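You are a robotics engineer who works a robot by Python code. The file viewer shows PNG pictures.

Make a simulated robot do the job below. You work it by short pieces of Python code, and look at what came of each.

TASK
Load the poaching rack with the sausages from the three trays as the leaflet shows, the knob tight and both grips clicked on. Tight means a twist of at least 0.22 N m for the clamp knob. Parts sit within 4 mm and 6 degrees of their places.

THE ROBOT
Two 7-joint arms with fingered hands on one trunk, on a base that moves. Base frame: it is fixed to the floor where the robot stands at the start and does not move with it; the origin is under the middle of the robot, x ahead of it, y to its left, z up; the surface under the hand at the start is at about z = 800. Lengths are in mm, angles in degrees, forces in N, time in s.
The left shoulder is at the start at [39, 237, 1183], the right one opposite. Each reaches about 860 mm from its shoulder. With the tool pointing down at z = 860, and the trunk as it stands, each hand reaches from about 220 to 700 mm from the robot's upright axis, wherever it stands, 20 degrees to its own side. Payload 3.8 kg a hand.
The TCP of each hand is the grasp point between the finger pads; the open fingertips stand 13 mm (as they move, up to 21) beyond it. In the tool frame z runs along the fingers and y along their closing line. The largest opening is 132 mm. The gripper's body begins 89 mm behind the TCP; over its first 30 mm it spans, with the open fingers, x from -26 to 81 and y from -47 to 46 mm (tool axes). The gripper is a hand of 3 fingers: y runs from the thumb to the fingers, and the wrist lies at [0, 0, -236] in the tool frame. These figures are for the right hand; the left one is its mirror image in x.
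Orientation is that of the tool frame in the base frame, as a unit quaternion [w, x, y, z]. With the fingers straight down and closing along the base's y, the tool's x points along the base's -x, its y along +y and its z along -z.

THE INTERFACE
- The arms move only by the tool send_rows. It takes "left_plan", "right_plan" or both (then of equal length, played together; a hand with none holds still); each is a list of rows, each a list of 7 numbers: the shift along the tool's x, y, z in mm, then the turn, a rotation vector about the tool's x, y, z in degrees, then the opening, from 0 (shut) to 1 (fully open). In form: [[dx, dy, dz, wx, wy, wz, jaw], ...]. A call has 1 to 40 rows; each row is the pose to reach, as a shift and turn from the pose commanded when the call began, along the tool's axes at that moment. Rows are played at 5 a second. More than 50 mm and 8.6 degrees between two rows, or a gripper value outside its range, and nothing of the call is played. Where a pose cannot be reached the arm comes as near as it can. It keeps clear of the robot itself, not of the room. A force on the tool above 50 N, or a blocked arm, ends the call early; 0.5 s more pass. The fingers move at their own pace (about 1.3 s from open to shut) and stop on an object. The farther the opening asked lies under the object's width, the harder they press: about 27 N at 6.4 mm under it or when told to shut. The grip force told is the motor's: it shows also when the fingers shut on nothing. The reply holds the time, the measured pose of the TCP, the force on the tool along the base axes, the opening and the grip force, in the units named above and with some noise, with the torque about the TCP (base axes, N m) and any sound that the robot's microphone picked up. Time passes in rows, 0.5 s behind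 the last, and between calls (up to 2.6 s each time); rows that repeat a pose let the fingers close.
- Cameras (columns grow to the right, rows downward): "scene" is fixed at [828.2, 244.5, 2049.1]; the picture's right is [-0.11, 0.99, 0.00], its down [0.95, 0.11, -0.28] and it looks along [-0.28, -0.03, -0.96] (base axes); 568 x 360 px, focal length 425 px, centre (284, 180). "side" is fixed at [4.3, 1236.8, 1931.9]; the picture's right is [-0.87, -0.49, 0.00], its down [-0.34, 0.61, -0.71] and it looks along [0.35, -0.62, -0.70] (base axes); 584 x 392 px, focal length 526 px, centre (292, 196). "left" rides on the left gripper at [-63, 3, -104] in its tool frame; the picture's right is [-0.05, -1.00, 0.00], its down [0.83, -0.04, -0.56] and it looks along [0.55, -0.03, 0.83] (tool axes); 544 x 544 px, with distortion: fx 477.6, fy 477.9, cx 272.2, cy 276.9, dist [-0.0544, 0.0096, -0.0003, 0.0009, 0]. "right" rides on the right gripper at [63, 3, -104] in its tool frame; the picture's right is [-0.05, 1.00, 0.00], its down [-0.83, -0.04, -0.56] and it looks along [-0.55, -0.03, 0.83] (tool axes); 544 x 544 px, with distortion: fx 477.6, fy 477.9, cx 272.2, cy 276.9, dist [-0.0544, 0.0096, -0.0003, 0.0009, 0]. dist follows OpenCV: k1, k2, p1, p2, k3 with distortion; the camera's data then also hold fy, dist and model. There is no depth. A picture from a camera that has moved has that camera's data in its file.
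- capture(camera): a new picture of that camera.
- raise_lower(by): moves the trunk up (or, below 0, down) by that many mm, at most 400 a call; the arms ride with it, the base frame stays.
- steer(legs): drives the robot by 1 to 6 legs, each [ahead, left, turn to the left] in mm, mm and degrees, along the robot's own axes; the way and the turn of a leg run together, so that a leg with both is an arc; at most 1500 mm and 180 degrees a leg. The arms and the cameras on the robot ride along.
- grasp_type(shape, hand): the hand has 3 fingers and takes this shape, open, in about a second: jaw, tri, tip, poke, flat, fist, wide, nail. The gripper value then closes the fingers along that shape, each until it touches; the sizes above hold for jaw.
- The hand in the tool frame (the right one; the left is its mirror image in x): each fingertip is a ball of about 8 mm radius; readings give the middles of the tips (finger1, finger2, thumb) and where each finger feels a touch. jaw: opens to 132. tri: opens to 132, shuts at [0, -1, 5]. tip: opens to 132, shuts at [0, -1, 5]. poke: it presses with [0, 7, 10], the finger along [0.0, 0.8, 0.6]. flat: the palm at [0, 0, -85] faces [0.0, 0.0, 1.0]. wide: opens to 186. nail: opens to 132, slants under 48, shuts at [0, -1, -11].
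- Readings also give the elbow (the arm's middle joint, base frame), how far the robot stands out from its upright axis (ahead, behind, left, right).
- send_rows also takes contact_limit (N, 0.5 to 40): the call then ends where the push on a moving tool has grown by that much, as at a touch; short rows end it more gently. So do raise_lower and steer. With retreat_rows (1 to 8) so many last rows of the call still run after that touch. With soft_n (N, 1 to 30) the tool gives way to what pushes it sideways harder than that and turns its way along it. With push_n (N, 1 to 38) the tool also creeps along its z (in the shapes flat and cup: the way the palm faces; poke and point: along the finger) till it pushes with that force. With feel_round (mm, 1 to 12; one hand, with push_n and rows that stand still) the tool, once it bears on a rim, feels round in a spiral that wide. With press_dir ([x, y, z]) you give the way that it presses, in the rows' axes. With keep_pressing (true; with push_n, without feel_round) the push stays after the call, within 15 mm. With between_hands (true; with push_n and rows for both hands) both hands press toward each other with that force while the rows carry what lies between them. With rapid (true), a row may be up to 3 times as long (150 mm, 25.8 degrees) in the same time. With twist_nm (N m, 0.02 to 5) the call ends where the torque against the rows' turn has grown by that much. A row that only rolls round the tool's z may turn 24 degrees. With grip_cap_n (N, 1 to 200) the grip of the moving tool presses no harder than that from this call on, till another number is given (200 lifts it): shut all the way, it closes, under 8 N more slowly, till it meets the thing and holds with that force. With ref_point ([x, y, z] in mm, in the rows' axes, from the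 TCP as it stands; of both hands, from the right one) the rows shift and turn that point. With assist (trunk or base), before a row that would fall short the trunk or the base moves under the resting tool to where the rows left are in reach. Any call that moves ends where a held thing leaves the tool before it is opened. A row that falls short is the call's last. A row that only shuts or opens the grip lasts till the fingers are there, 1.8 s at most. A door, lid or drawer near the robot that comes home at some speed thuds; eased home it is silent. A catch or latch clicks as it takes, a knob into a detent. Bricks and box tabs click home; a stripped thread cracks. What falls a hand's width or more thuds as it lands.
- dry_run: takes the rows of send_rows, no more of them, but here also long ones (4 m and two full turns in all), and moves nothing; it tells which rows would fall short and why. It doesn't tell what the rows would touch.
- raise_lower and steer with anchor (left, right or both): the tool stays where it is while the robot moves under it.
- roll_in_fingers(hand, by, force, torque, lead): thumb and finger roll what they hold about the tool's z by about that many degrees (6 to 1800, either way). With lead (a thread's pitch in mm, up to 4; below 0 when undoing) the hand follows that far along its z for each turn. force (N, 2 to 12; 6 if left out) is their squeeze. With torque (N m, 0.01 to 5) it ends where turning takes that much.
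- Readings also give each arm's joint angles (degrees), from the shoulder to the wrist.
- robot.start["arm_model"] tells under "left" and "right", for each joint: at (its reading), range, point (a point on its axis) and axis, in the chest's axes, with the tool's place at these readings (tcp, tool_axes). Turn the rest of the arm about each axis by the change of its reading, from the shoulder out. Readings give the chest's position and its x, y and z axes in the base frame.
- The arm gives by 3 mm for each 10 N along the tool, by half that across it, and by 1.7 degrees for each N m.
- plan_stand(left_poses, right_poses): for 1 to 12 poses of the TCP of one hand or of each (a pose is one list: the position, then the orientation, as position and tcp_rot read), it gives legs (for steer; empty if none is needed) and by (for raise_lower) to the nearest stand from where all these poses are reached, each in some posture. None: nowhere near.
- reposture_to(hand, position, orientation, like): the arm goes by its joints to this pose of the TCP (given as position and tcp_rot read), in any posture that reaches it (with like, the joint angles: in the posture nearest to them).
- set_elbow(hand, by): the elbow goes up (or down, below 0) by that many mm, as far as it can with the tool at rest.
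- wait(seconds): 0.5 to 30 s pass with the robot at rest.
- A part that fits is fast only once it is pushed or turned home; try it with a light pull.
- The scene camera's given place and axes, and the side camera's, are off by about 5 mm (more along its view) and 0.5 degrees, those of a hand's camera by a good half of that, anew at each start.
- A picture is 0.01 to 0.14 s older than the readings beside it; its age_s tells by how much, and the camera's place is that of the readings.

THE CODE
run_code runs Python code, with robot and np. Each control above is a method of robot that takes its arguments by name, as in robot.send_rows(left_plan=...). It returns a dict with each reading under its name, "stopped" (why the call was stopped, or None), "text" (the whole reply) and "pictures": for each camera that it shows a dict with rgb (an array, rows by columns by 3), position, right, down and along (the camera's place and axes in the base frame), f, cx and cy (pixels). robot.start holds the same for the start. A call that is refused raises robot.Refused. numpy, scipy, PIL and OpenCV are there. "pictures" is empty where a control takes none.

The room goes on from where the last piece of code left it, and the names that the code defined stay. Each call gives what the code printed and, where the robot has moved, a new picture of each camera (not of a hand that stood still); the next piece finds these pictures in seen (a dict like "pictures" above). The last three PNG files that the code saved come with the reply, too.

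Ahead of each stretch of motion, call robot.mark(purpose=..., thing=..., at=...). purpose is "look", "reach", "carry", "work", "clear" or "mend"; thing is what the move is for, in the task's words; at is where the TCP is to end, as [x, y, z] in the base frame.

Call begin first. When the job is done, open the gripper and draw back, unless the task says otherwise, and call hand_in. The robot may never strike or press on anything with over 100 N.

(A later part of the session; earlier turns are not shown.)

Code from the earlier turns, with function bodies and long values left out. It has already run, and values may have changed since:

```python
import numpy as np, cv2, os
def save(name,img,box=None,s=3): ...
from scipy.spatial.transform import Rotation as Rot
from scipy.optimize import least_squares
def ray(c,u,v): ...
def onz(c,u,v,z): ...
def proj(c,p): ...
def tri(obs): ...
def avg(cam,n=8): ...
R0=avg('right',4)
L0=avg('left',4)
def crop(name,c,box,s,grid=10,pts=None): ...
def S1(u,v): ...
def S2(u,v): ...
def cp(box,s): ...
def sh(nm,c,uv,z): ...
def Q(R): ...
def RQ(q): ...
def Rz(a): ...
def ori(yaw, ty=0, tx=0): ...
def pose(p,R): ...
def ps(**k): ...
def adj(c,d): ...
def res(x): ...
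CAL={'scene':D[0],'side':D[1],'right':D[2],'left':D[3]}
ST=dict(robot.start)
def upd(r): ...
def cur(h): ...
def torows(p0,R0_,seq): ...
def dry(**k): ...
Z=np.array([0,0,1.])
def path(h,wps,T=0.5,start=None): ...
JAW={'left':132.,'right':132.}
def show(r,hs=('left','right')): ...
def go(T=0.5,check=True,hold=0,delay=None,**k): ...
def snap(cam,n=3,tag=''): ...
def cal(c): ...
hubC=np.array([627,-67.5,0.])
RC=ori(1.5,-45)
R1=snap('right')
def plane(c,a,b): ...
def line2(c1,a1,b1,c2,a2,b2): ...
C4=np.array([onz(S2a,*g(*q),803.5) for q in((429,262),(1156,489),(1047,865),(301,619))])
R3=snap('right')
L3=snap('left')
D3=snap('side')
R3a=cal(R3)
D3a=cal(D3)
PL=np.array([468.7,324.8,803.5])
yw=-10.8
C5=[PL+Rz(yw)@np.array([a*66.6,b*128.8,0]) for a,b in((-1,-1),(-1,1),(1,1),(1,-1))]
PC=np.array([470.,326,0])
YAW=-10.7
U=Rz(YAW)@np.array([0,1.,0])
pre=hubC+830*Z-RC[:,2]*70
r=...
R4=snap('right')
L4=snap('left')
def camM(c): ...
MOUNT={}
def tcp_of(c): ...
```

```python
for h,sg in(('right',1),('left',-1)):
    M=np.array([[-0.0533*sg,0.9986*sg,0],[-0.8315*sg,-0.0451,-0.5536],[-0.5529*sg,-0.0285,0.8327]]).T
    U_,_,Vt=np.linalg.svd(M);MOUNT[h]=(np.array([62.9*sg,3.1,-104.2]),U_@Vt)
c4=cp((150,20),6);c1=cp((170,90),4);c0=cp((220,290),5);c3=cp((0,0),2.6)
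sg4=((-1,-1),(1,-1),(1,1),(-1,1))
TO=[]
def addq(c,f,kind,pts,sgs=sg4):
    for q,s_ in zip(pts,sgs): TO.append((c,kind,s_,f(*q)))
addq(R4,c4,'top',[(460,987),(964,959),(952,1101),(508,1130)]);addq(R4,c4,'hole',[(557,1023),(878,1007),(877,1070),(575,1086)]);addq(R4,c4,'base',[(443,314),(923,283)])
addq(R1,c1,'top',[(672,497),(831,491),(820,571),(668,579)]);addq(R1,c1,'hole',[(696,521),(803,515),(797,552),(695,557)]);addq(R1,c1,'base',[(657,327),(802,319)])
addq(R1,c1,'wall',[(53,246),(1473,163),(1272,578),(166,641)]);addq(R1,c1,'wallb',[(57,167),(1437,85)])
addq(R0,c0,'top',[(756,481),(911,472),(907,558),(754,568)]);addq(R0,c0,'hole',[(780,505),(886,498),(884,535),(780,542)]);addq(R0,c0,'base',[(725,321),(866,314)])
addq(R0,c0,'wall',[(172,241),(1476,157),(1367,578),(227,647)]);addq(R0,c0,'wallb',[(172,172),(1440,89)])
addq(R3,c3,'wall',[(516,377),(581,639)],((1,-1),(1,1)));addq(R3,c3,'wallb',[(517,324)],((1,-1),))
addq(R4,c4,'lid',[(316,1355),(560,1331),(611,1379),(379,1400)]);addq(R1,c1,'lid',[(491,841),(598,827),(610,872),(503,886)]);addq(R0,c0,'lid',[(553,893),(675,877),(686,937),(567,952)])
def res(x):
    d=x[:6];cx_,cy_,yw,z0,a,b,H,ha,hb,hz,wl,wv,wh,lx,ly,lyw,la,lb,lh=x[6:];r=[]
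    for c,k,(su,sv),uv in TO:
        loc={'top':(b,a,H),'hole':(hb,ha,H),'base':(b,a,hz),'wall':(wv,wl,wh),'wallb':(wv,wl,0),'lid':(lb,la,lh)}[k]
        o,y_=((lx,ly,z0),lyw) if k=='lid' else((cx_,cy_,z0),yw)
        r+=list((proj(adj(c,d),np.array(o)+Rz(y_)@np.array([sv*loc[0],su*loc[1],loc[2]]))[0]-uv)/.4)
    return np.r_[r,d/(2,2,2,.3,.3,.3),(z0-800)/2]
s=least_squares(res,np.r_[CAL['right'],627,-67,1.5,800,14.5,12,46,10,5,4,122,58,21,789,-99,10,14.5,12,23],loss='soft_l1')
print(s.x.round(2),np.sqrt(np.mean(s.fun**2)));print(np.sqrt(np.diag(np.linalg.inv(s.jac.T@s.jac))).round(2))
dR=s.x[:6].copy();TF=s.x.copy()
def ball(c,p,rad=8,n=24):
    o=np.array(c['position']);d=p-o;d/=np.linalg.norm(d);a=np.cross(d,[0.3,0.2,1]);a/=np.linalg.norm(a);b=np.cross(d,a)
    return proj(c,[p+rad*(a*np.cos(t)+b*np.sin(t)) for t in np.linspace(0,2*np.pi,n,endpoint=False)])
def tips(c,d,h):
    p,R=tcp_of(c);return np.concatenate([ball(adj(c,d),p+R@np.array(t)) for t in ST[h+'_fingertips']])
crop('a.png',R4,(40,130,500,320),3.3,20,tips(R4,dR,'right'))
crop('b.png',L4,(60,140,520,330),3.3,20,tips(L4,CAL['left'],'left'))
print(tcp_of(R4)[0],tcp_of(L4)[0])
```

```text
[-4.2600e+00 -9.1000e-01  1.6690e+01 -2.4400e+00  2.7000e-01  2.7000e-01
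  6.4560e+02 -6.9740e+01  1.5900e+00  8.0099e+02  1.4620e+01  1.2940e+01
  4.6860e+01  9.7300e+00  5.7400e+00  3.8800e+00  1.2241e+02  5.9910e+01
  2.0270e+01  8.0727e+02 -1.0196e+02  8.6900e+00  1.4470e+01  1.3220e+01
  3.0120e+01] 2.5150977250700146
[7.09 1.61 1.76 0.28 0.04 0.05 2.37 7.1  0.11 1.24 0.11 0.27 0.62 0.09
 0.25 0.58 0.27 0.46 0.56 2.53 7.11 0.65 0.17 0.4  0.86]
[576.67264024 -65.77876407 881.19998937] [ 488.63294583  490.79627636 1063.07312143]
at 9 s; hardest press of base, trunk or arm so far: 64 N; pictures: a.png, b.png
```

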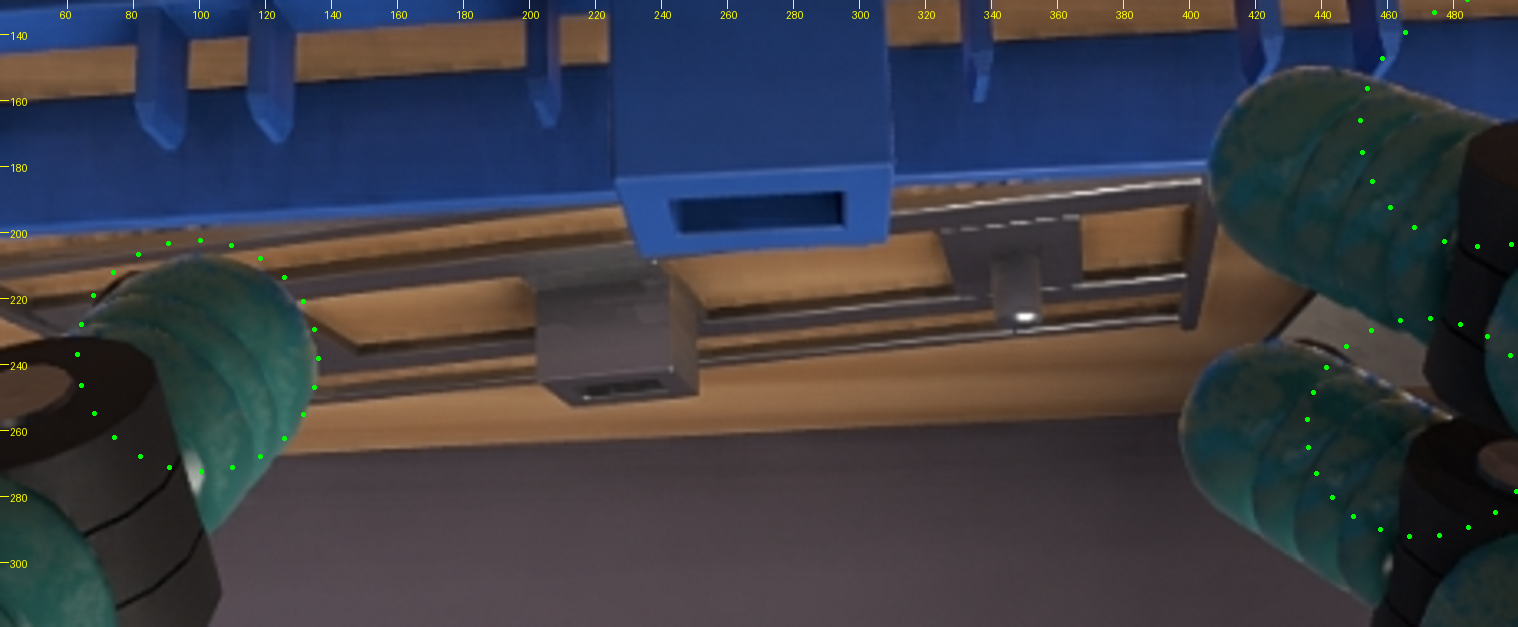

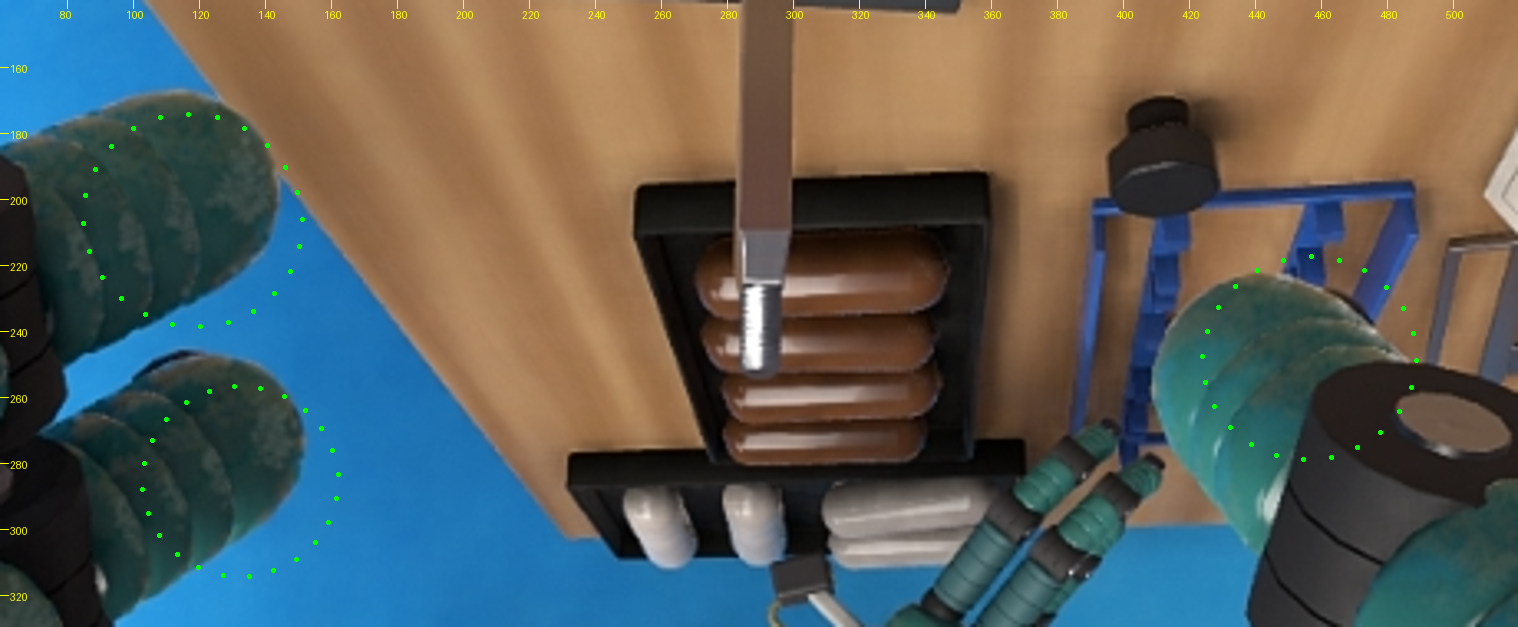

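```python
for h,sg in(('right',1),('left',-1)):
    M=np.array([[-0.0533,0.9986*sg,0],[-0.8315*sg,-0.0451,-0.5536],[-0.5529*sg,-0.0285,0.8327]]).T
    U_,_,Vt=np.linalg.svd(M);MOUNT[h]=(np.array([62.9*sg,3.1,-104.2]),U_@Vt)
x0=np.r_[CAL['right'],627,-67,1.5,800,14.5,12,46,10,5,4,122,58,21,789,-99,10,14.5,12,23]
r0=res(x0)[:2*len(TO)].reshape(-1,2)*.4;r1=res(s.x)[:2*len(TO)].reshape(-1,2)*.4
nm={id(R0):'R0',id(R1):'R1',id(R3):'R3',id(R4):'R4'}
for o,a,b in zip(TO,r0,r1): print(nm[id(o[0])],o[1],o[2],a.round(1),b.round(1))
for c in(R0,R1,R3,R4): print(c['position'],c['along'],c['right'])
print(seen['right']['position'],seen['right']['along'])
R4b=snap('right',1);print(R4b['position'],R4b['along'],R4b['age_s'],tcp_of(R4b)[0])
```

```text
R4 top (-1, -1) [ 1.2 -2.9] [0.1 0.2]
R4 top (1, -1) [ 0.9 -2.7] [ 0.2 -0. ]
R4 top (1, 1) [ 0.5 -2.2] [-0.5 -0.8]
R4 top (-1, 1) [ 1.2 -3.2] [ 0.6 -1.5]
R4 hole (-1, -1) [ 0. -2.] [-0.1  0.2]
R4 hole (1, -1) [ 1.9 -2.3] [ 0.2 -0.2]
R4 hole (1, 1) [ 1.8 -2.8] [-0.  -0.7]
R4 hole (-1, 1) [-0.3 -2.7] [-0.1 -0.5]
R4 base (-1, -1) [2.  2.2] [-0.4  0. ]
R4 base (1, -1) [1.1 2.5] [-0.1 -0. ]
R1 top (-1, -1) [2.3 3.7] [1.  1.9]
R1 top (1, -1) [1.9 3.2] [1.3 1.2]
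R1 top (1, 1) [0.9 3.2] [-0.1  1.8]
R1 top (-1, 1) [1.7 3. ] [0.2 1.8]
R1 hole (-1, -1) [1.8 3.4] [1.1 1.5]
R1 hole (1, -1) [1.7 3.6] [0.5 1.5]
R1 hole (1, 1) [1.8 2.6] [0.3 1.4]
R1 hole (-1, 1) [1.2 2.6] [0.4 1.5]
R1 base (-1, -1) [1.2 5.1] [-0.4  0.6]
R1 base (1, -1) [1.9 5.2] [1.  0.5]
R1 wall (-1, -1) [3.  4.7] [-1.   1.2]
R1 wall (1, -1) [1.2 6.4] [3.1 0.9]
R1 wall (1, 1) [-0.   5.1] [-1.8  0. ]
R1 wall (-1, 1) [2.5 2.5] [ 0.7 -1.1]
R1 wallb (-1, -1) [4.6 4.3] [0.3 0.4]
R1 wallb (1, -1) [0.7 5.9] [3. 0.]
R0 top (-1, -1) [ 0.8 -0.1] [ 0.4 -0.2]
R0 top (1, -1) [ 0.5 -0.2] [ 0.5 -0.5]
R0 top (1, 1) [-0.6 -0.2] [-0.9  0. ]
R0 top (-1, 1) [ 0.2 -0.4] [-0.3  0. ]
R0 hole (-1, -1) [ 0.4 -0.1] [ 0.4 -0.3]
R0 hole (1, -1) [0.2 0. ] [-0.3 -0.3]
R0 hole (1, 1) [-0.1 -0.2] [-0.8  0.2]
R0 hole (-1, 1) [-0.1 -0.4] [-0.2  0.1]
R0 base (-1, -1) [0.  1.2] [-0.7 -0.9]
R0 base (1, -1) [0.4 0.9] [-0.  -1.4]
R0 wall (-1, -1) [0.6 0.6] [-1.1 -0.3]
R0 wall (1, -1) [0.4 1. ] [ 1.3 -1.7]
R0 wall (1, 1) [-0.4  0.7] [-1.8 -2.4]
R0 wall (-1, 1) [0.5 0.2] [-0.3 -1.4]
R0 wallb (-1, -1) [1.3 0.2] [-0.6 -0.9]
R0 wallb (1, -1) [-1.3  0.8] [-0.2 -2.1]
R3 wall (1, -1) [0.3 4.3] [-2.5  0.5]
R3 wall (1, 1) [0.6 3.7] [-0.3  0.1]
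R3 wallb (1, -1) [2.1 4.3] [-1.   0.1]
R4 lid (-1, -1) [ 1.6 -1.1] [-0.4 -0.5]
R4 lid (1, -1) [ 1.4 -0.8] [-0.3  0.1]
R4 lid (1, 1) [ 0.9 -0.4] [-0.9 -0.1]
R4 lid (-1, 1) [ 1.6 -0.5] [-0.2 -0.6]
R1 lid (-1, -1) [1.4 2.5] [-0.1  0.7]
R1 lid (1, -1) [2.  2.8] [0.7 1.2]
R1 lid (1, 1) [1.8 2.3] [0.2 1.2]
R1 lid (-1, 1) [2.3 1.8] [0.6 0.4]
R0 lid (-1, -1) [0.6 0.6] [ 0.2 -0.2]
R0 lid (1, -1) [0.5 0.4] [ 0.3 -0.1]
R0 lid (1, 1) [ 0.8 -0. ] [ 0.2 -0.1]
R0 lid (-1, 1) [0.9 0.2] [ 0.3 -0.1]
[ 272.5 -156.5 1163. ] [ 0.555  -0.0286 -0.8314] [0.0537 0.9985 0.0015]
[ 339.23333333 -122.8        1073.03333333] [ 0.8389 -0.0247 -0.5437] [0.0389     0.9991     0.01463333]
[ 341.1  110.7 1071.5] [ 0.8376 -0.0243 -0.5458] [0.0387 0.9991 0.0148]
[458.4 -65.6 910.1] [ 0.9807 -0.0049 -0.1954] [0.0132 0.9991 0.0411]
[458.4 -65.6 910.1] [ 0.9807 -0.0049 -0.1954]
[458.4 -65.6 910.1] [ 0.9807 -0.0049 -0.1954] 0.045 [576.67264024 -65.77876407 881.19998937]
at 9 s; hardest press of base, trunk or arm so far: 64 N; pictures: none, as the robot has not moved
```

```python
ct=cp((40,130),3.3)
TIPR=[(2,ct(318,365)),(2,ct(205,255)),(2,ct(285,288)),(0,ct(1208,170)),(0,ct(1310,66)),(0,ct(1240,95)),(1,ct(1181,430)),(1,ct(1280,341)),(1,ct(1210,367))]
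tipR=np.array([[11.9,43.5,5.2],[-11.9,43.4,5.2],[0,-43.4,3.7]])
def toolcam(c,d):
    t,M=MOUNT[c['name']];c=dict(c);c['position']=t;c['right'],c['down'],c['along']=M.T;return adj(c,d)
def tipres(c,d,T_,obs,rad):
    tc=toolcam(c,d);r=[]
    for i,uv in obs:
        o,dd=ray(tc,*uv);r.append(np.linalg.norm(np.cross(T_[i]-o,dd))-rad)
    return np.array(r)
vid={id(R0):0,id(R1):1,id(R3):1,id(R4):2}
def res(x):
    d=x[:6];cx_,cy_,yw,z0,a,b,H,ha,hb,hz,wl,wv,wh,lx,ly,lyw,la,lb,lh=x[6:25];E=x[25:43].reshape(3,6);rad=x[43];r=[]
    for c,k,(su,sv),uv in TO:
        loc={'top':(b,a,H),'hole':(hb,ha,H),'base':(b,a,hz),'wall':(wv,wl,wh),'wallb':(wv,wl,0),'lid':(lb,la,lh)}[k]
        o,y_=((lx,ly,z0),lyw) if k=='lid' else((cx_,cy_,z0),yw)
        r+=list((proj(adj(c,d+E[vid[id(c)]]),np.array(o)+Rz(y_)@np.array([sv*loc[0],su*loc[1],loc[2]]))[0]-uv)/.4)
    return np.r_[r,d/(2,2,2,.3,.3,.3),(z0-800)/2,(E/(1,1,1,.25,.25,.25)).ravel(),tipres(R4,d,tipR,TIPR,rad)/.3,(rad-8)/.4]
s=least_squares(res,np.r_[x0,np.zeros(18),8],loss='soft_l1')
np.set_printoptions(suppress=True,linewidth=160)
print(s.x[:6].round(2),s.x[6:25].round(2),s.x[25:43].reshape(3,6).round(2),s.x[43],np.sqrt(np.mean(s.fun**2)),sep='\n');print(np.sqrt(np.diag(np.linalg.inv(s.jac.T@s.jac))).round(2))
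print(s.fun[-10:])
ctl=cp((60,140),3.3)
TIPL=[(2,ctl(1152,380)),(2,ctl(1262,273)),(2,ctl(1185,305)),(0,ctl(278,195)),(0,ctl(180,90)),(0,ctl(250,120)),(1,ctl(304,440)),(1,ctl(215,354)),(1,ctl(278,378))]
tipL=np.array([[-11.9,43.1,5.1],[11.9,43.1,5.1],[0,-43.3,3.7]])
s2=least_squares(lambda d:np.r_[d/(2,2,2,.3,.3,.3),tipres(L4,d,tipL,TIPL,s.x[43])/.3],np.zeros(6));print(s2.x.round(2),s2.fun.round(1))
```

```text
[ 1.63  3.91 -0.19 -0.1  -0.13 -0.09]
[626.68 -65.59   1.54 801.27  14.66  12.04  47.13   9.72   5.35   2.99 122.82  58.11  20.62 787.61 -98.63   9.46  14.55  12.16  23.87]
[[-0.08 -1.01 -1.05  0.09 -0.09  0.04]
 [ 0.28  1.42  1.09  0.02  0.01  0.25]
 [-0.23 -1.16  0.08 -0.01 -0.13  0.15]]
8.09566222861051
0.8675787043473598
[0.46 0.66 1.06 0.21 0.17 0.16 1.39 0.91 0.1  1.37 0.09 0.17 0.39 0.08 0.15 0.45 0.2  0.27 0.35 2.39 1.15 0.57 0.15 0.3  1.16 0.84 1.31 1.17 0.17 0.16 0.17
 0.8  1.2  1.   0.16 0.16 0.17 0.8  1.21 0.88 0.19 0.17 0.18 0.3 ]
[-0.5270868   3.19471232  1.19187168  0.2508113  -1.59008422  0.21386052 -0.1983986  -0.63758162  0.04667964  0.23915557]
[-1.55  0.41 -1.71 -0.07 -0.18  0.41] [-0.8  0.2 -0.9 -0.2 -0.6  1.4 -0.   1.  -0.1 -0.1 -1.6  0.2 -0.5 -0.1  0.9]
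at 9 s; hardest press of base, trunk or arm so far: 64 N; pictures: none, as the robot has not moved
```

```python
CAL['right']=s.x[:6].copy();CAL['left']=s2.x.copy()
TD=dict(a=14.65,b=12.05,H=47.0,ha=9.75,hb=5.35,hz=3.0,wl=122.8,wv=58.1,wh=20.6)
PAIRS=[]
_snap=snap
def snap(cam,n=2,tag=''):
    robot.capture(camera=cam)
    c=_snap(cam,n,tag)
    if cam in('left','right'):
        p,R=tcp_of(c);PAIRS.append((cam,p-np.array(ST[cam+'_position'])));c['tips']=np.array(ST[cam+'_fingertips'])
        ST[cam+'_position']=((p+np.array(ST[cam+'_position']))/2).tolist();ST[cam+'_tcp_rot']=Q(R)
    return c
_=snap('right',1);_=snap('left',1);print(PAIRS)
hubC=np.array([626.6,-65.5,0]);gp=hubC+832*Z-5*RC[:,2]
robot.mark(purpose='reach',thing='first blue tier',at=gp.tolist())
r=go(right=[(gp-RC[:,2]*12,RC,52,110),(gp,RC,50,50)],T=0.4)
R5=snap('right');print(tcp_of(R5)[0],gp)
def tiermodel(o,yw,R=None):
    R=Rz(yw) if R is None else R;T_=TD;pts=[]
    for su,sv in sg4:
        for l in((T_['b'],T_['a'],T_['H']),(T_['hb'],T_['ha'],T_['H']),(T_['b'],T_['a'],T_['hz']),(T_['wv'],T_['wl'],T_['wh'])): pts.append(o+R@np.array([sv*l[0],su*l[1],l[2]]))
    return np.array(pts)
crop('a.png',R5,(0,0,544,400),2.6,20,proj(cal(R5),tiermodel(hubC+802*Z,1.5)))
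```

```text
[('right', array([ 1.47264024, -0.07876407, -0.90001063])), ('left', array([-0.59558121,  0.71811742, -0.48756675]))]
rows 6
t 11.1 stopped: None
right [623.2, -68.2, 832.2] F [-0.3, -0.8, 0.4] M [0.02, -0.02, -0.04] w 50.9 g 0.0 q [63.0, 66.0, -72.0, 95.0, 32.0, -43.0, -20.0]
   right joints allow a turn about the tool's z of : [360.0, -220.0]
   hardest press of base, trunk or arm so far : 64 N
   stops so far : 1
[622.77030741 -66.99785407 832.9900569 ] [623.06567763 -65.59254949 835.53553391]
at 11 s; hardest press of base, trunk or arm so far: 64 N; pictures: scene, right, side, a.png
```

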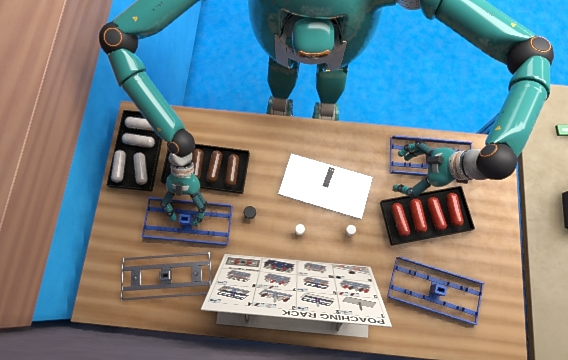

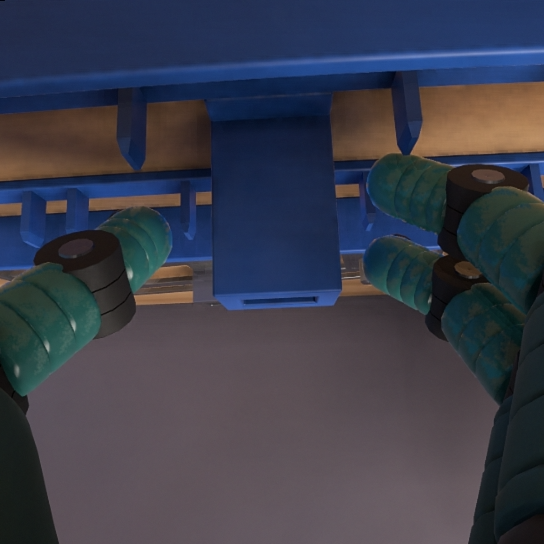

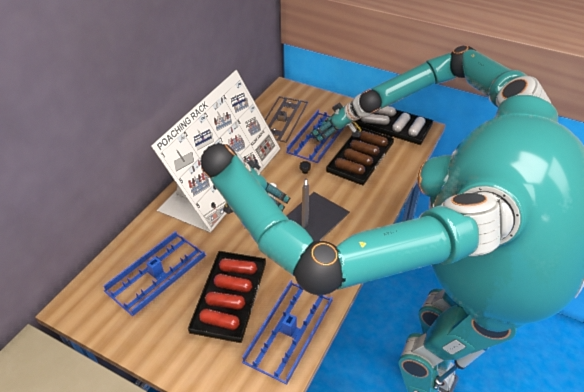

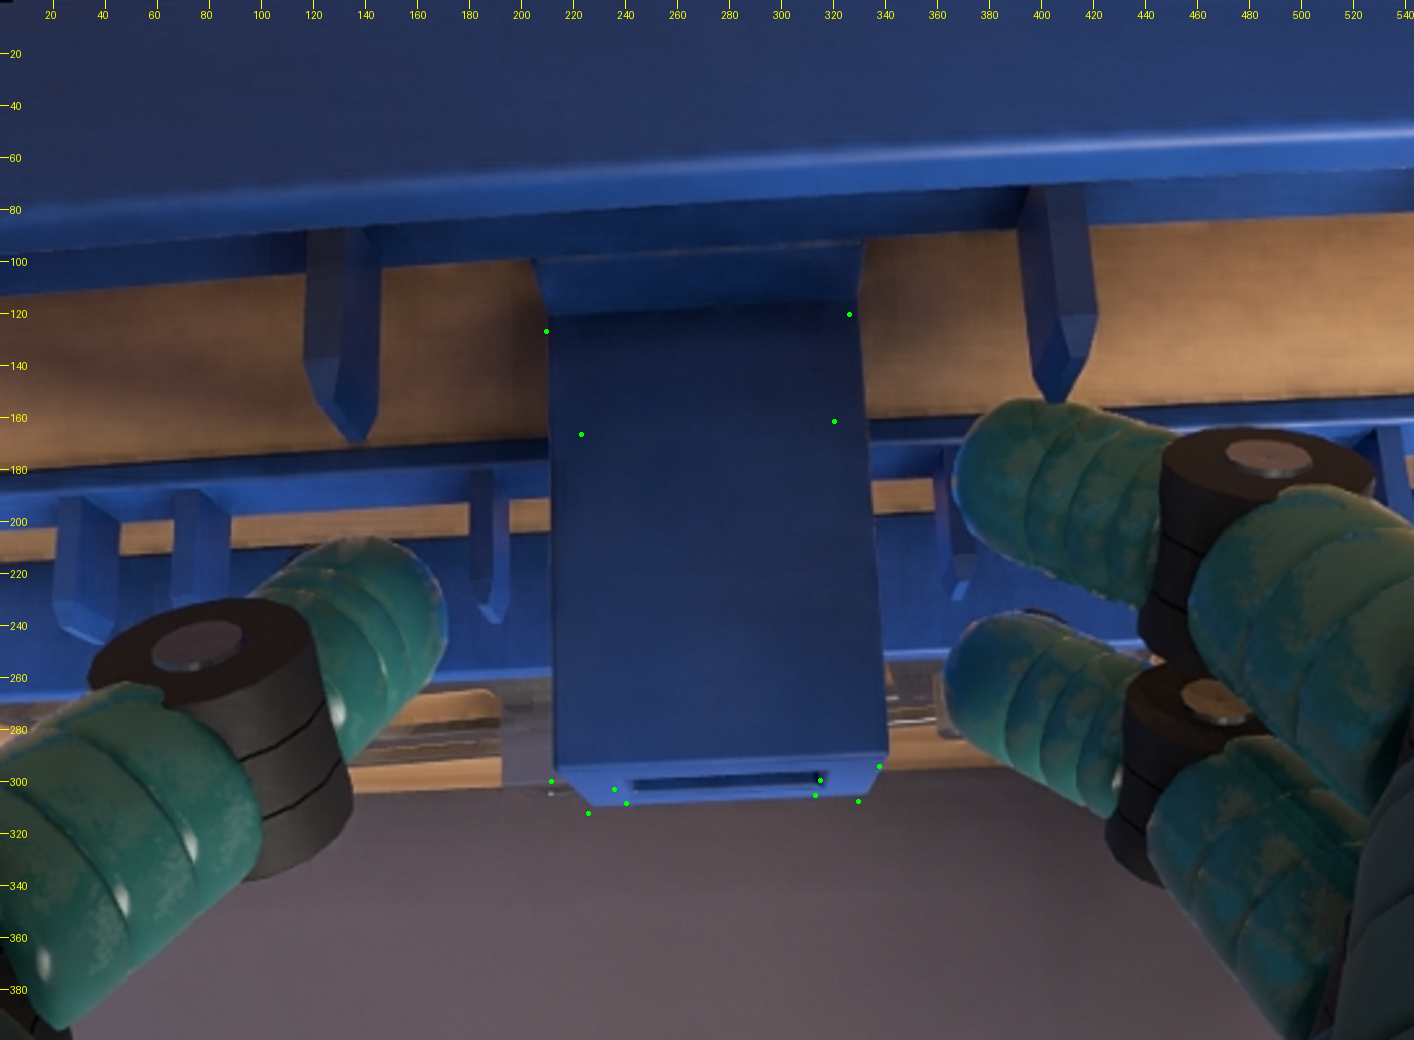

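```python
CMD={'right':(gp+np.array([1.6,-3.1,-2.1]),RC.copy()),'left':(PC+245*U+1065*Z-np.array([30,78,0]),ori(YAW+90,35))}
def meas(h): return np.array(ST[h+'_position'],float),RQ(np.array(ST[h+'_tcp_rot'])/np.linalg.norm(ST[h+'_tcp_rot']))
def cur(h): return CMD[h][0].copy(),CMD[h][1].copy()
def sync(h): CMD[h]=meas(h)
def send(seqs,**k):
    kw={h+'_plan':torows(*cur(h),s_) for h,s_ in seqs.items()}
    r=upd(robot.send_rows(**kw,**k))
    for h,s_ in seqs.items():
        JAW[h]=s_[-1][2]*132
        if r['stopped'] or any(x in k for x in('push_n','soft_n')): sync(h)
        else: CMD[h]=(np.array(s_[-1][0],float),s_[-1][1])
    return r
def build(h,wps,T):
    # waypoints, with ('grip',mm,rows) as a stop to work the fingers
    out=[];part=[];start=cur(h);j0=JAW[h]
    for w in list(wps)+[None]:
        if w is None or isinstance(w[0],str):
            if part:
                out+=path(h,part,T,start);start=out[-1][:2];JAW[h]=out[-1][2]*132;part=[]
            if w is not None:
                JAW[h]=w[1];out+=[(start[0],start[1],w[1]/132.)]*w[2]
        else: part.append(w)
    JAW[h]=j0;return out
def go(T=0.5,check=True,hold=0,delay=None,quiet=False,**k):
    hs=[h for h in('left','right') if h in k]
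    seqs={h:build(h,k.pop(h),T) for h in hs}
    if delay:
        for h,n in delay.items(): seqs[h]=[(*cur(h),JAW[h]/132.)]*n+seqs[h]
    n=max(len(s) for s in seqs.values())+hold
    for h in hs: seqs[h]+= [seqs[h][-1]]*(n-len(seqs[h]))
    if check:
        st=int(np.ceil(n/40)); d=dry(**{h:seqs[h][::-1][::st][::-1] for h in hs})
        if 'every row is in reach' not in d['text']:
            raise RuntimeError('NOT RUN: '+d['text'])
    for ch in np.array_split(np.arange(n),int(np.ceil(n/40))):
        r=send({h:[seqs[h][i] for i in ch] for h in hs},**k)
        if r['stopped']: break
    print('rows',n); show(r,hs)
    for h in hs: print('  err',h,(meas(h)[0]-CMD[h][0]).round(1))
    return r
def show(r,hs=('left','right')):
    print('t',r.get('clock'),'stopped:',r.get('stopped'))
    for h in hs:
        if h+'_position' in r: print(h,r[h+'_position'],'F',r[h+'_contact_force'],'M',r[h+'_moment'],'w',r[h+'_width'],'g',r[h+'_gripper_force'],'q',np.round(r[h+'_joint angles']).tolist(),'elb',np.round(r[h+'_elbow']).tolist())
    known=('position','tcp_rot','contact_force','moment','width','gripper_force','shape','fingertips','joint angles','elbow')
    for k,v in r.items():
        if k in('pictures','text','clock','stopped','trunk travel left (down, up)','stands out','chest axes','chest position','robot x, y, heading','stops so far') or 'joints allow' in k or k.startswith('hardest') and '64' in str(v) or any(k==h+'_'+x for h in('left','right') for x in known): continue
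        print('  ',k,':',v)
p,R=cur('right')
r=go(right=[(p+np.array([0,2.2,1.8]),R,42,30),('grip',0,2)],T=0.2,hold=1)
print(r['right_fingertips'])
R6=snap('right')
crop('a.png',R6,(130,40,430,340),4.5,20)
```

```text
rows 5
t 13.0 stopped: None
right [624.8, -66.3, 836.1] F [-1.3, 0.2, -0.2] M [0.04, -0.01, -0.03] w 26.6 g 27.9 q [64.0, 66.0, -72.0, 95.0, 33.0, -44.0, -20.0] elb [238.0, -249.0, 1110.0]
   left_mean force : [0.06, -0.07, -0.26]
   right_mean force : [-0.15, 0.23, 0.15]
   right_touch : [[11.3, 16.3, 5.4], [-12.0, 16.0, 5.0], [-0.5, -14.1, 2.9]]
  err right [0.1 0.2 0.9]
[[11.9, 20.5, 5.3], [-11.4, 21.6, 5.0], [0.3, -19.9, 3.1]]
at 13 s; hardest press of base, trunk or arm so far: 64 N; pictures: scene, right, side, a.png
```

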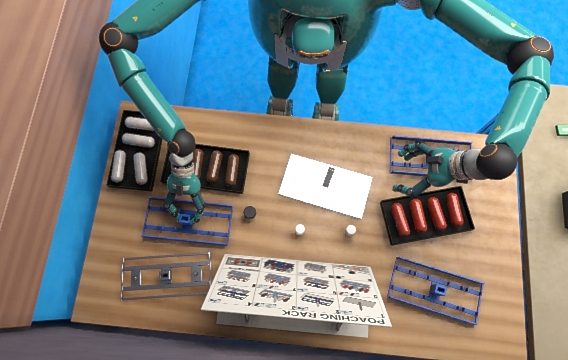

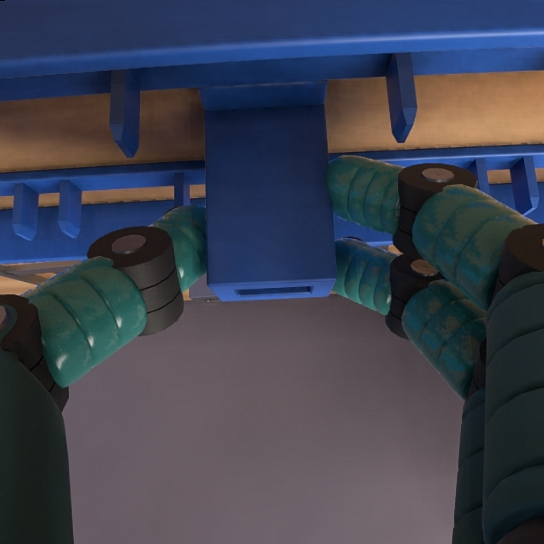

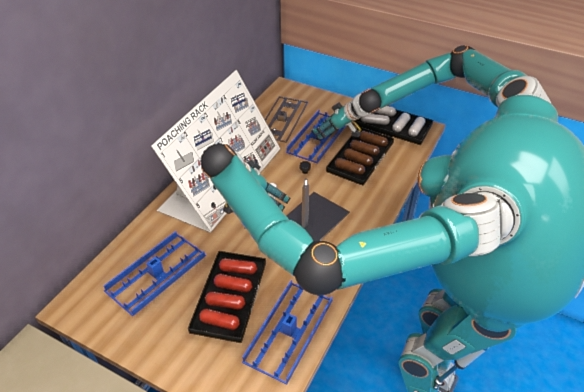

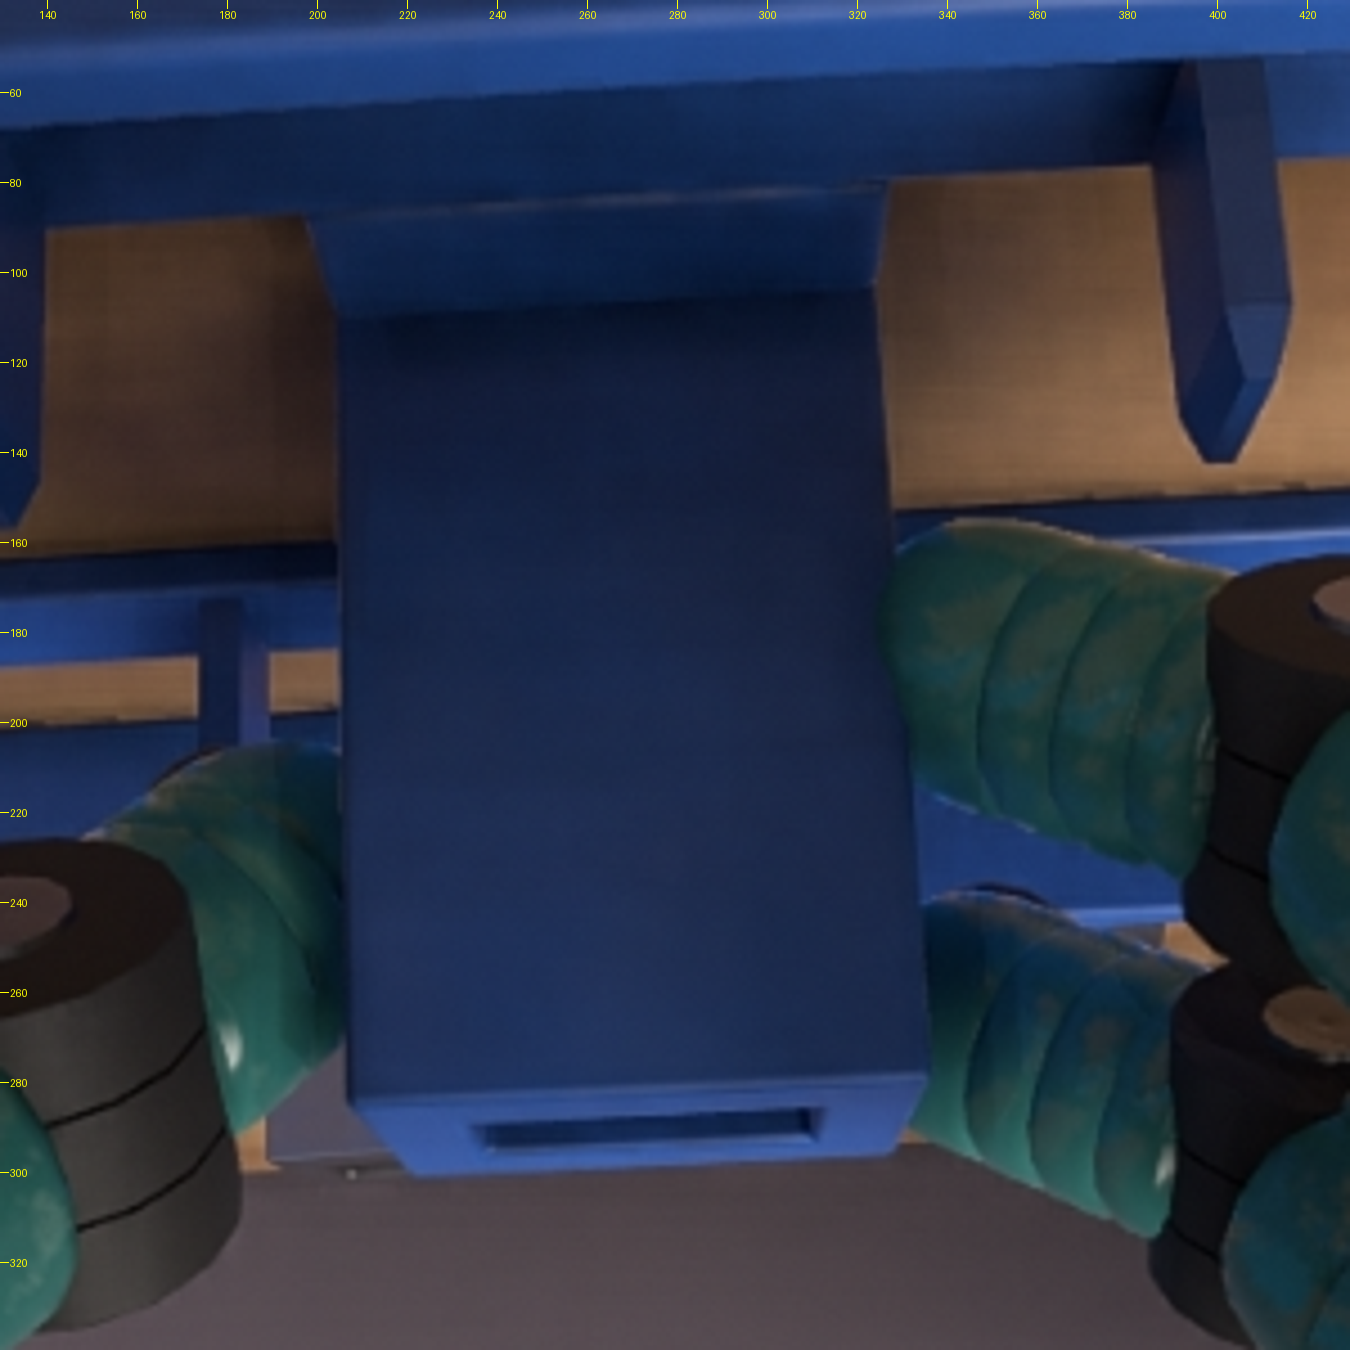

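```python
RP=ori(YAW,-45);sft=np.array([30,78,0.])
p,R=cur('right')
top=PC+1045*Z-5*RP[:,2]
lp=(*cur('left'),.5)
print(dry(right=[(p+120*Z,R,0),(top-sft,RP,0),(top-sft-110*Z,RP,0),(top-sft-208*Z,RP,0)],left=[lp]*4)['text'][:300])
robot.mark(purpose='carry',thing='first blue tier',at=top.tolist())
r=go(right=[(p+45*Z,R,0,120),(np.array([520,40,1020]),ori(-5,-45),0),(top-sft,RP,0)])
def steer(dx,dy,turn=0):
    x0,y0,h0=ST['robot x, y, heading']
    r=upd(robot.steer(legs=[[dx,dy,turn]]));x1,y1,h1=r['robot x, y, heading']
    for h in CMD:
        p,R=CMD[h];dR_=Rz(h1-h0);CMD[h]=(dR_@(p-[x0,y0,0])+[x1,y1,0],dR_@R);print('  err',h,(meas(h)[0]-CMD[h][0]).round(1))
    show(r);print(r['robot x, y, heading']);return r
if not r['stopped'] and r['right_width']>20:
    r=steer(30,80)
    R7=snap('right');L7=snap('left');S7=snap('scene')
```

```text
every row is in reach
left fingertips at the last pose, as now bent (base frame): [[445.0, 505.0, 1053.0], [441.0, 485.0, 1066.0], [529.0, 479.0, 1060.0]]
right fingertips at the last pose, as now bent (base frame): [[435.0, 271.0, 828.0], [451.0, 268.0, 845.0], [434.0, 229.0, 838.0]]
rows 15
t 16.6 stopped: None
right [436.6, 251.0, 1048.0] F [0.3, -0.1, -0.5] M [0.01, 0.02, -0.03] w 26.7 g 26.3 q [116.0, 30.0, -83.0, 118.0, 65.0, -100.0, 33.0] elb [350.0, 4.0, 1284.0]
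   right_touch : [[12.0, 15.3, 4.9], [-11.7, 16.6, 5.3], [0.4, -14.4, 2.9]]
  err right [ 0.1  2.3 -0.5]
  err right [0.9 3.6 0.3]
  err left [ 2.5  3.2 -1.6]
t 18.3 stopped: None
left [516.7, 570.0, 1063.4] F [0.3, 0.4, -0.2] M [-0.03, 0.02, 0.02] w 69.6 g 0.1 q [81.0, 76.0, -55.0, 83.0, -53.0, 89.0, 18.0] elb [264.0, 805.0, 1209.0]
right [465.8, 330.4, 1048.8] F [-0.2, -0.7, -1.4] M [-0.02, 0.02, -0.03] w 26.7 g 26.9 q [116.0, 30.0, -83.0, 118.0, 65.0, -100.0, 33.0] elb [378.0, 80.0, 1284.0]
   right_touch : [[12.5, 15.4, 5.0], [-12.4, 16.0, 5.2], [0.5, -13.9, 3.4]]
[28.4, 311.6, 0.0]
at 18 s; hardest press of base, trunk or arm so far: 64 N; pictures: scene, right, left, side
```

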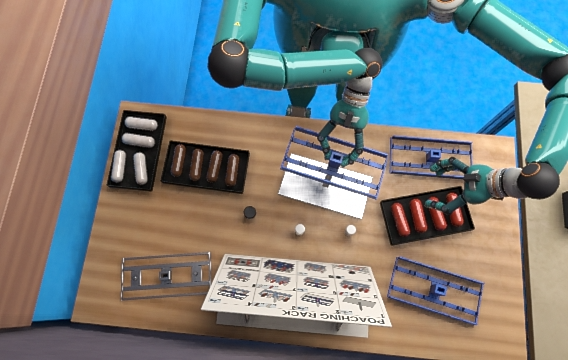

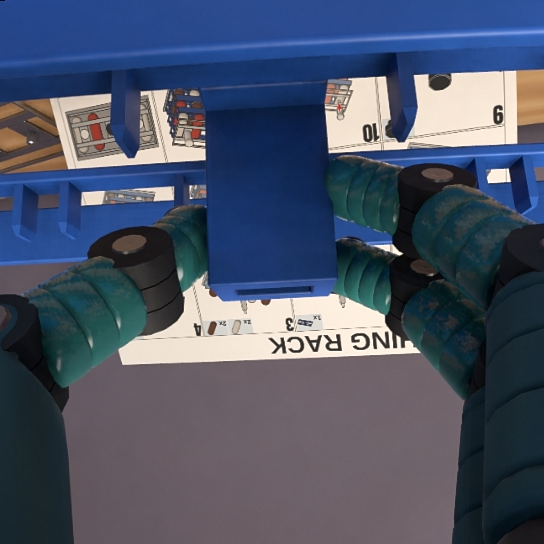

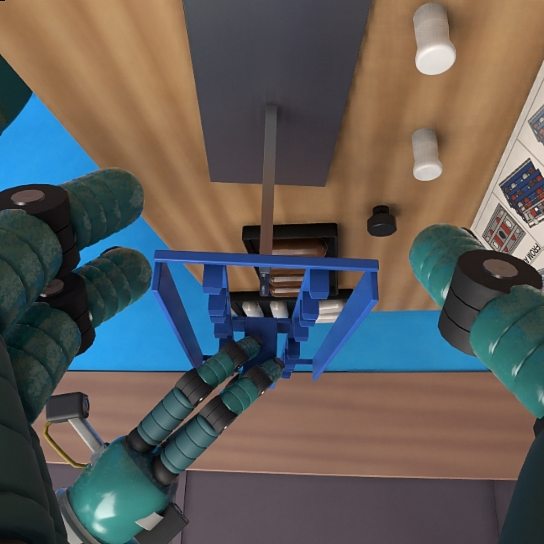

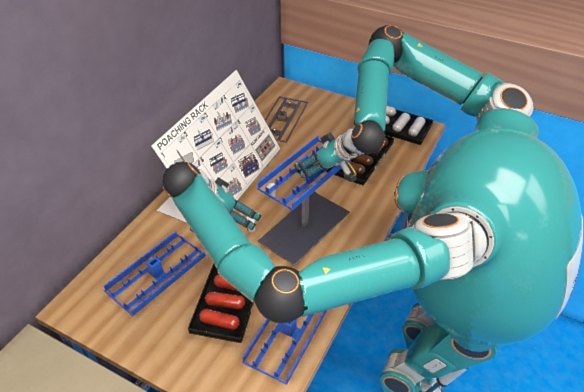

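```python
D7=snap('side',4);S7=snap('scene',6)
crop('a.png',L7,(140,80,400,400),4.6,20)
crop('b.png',S7,(270,115,400,230),11,10)
crop('c.png',D7,(245,125,360,270),10,10)
print(PAIRS,tcp_of(R7),tcp_of(R6))
```

```text
[('right', array([ 1.47264024, -0.07876407, -0.90001063])), ('left', array([-0.59558121,  0.71811742, -0.48756675])), ('right', array([-0.42969259,  1.20214593,  0.7900569 ])), ('right', array([-0.46077242,  0.33253739, -0.2368819 ])), ('right', array([ 0.47835941, -0.69008694, -0.39224493])), ('left', array([-0.77496805,  0.76782867,  0.22894968]))] (array([ 466.27835941,  329.70991306, 1048.40775507]), array([[-0.69714071,  0.18412048,  0.69288851],
       [ 0.12569916,  0.98288005, -0.13470903],
       [-0.70582898, -0.00681565, -0.70834949]])) (array([624.33922758, -65.96746261, 835.8631181 ]), array([[-0.70588879, -0.02485011,  0.70788663],
       [-0.01524638,  0.99968591,  0.01989027],
       [-0.70815857,  0.00324761, -0.70604595]]))
at 18 s; hardest press of base, trunk or arm so far: 64 N; pictures: a.png, b.png, c.png
```

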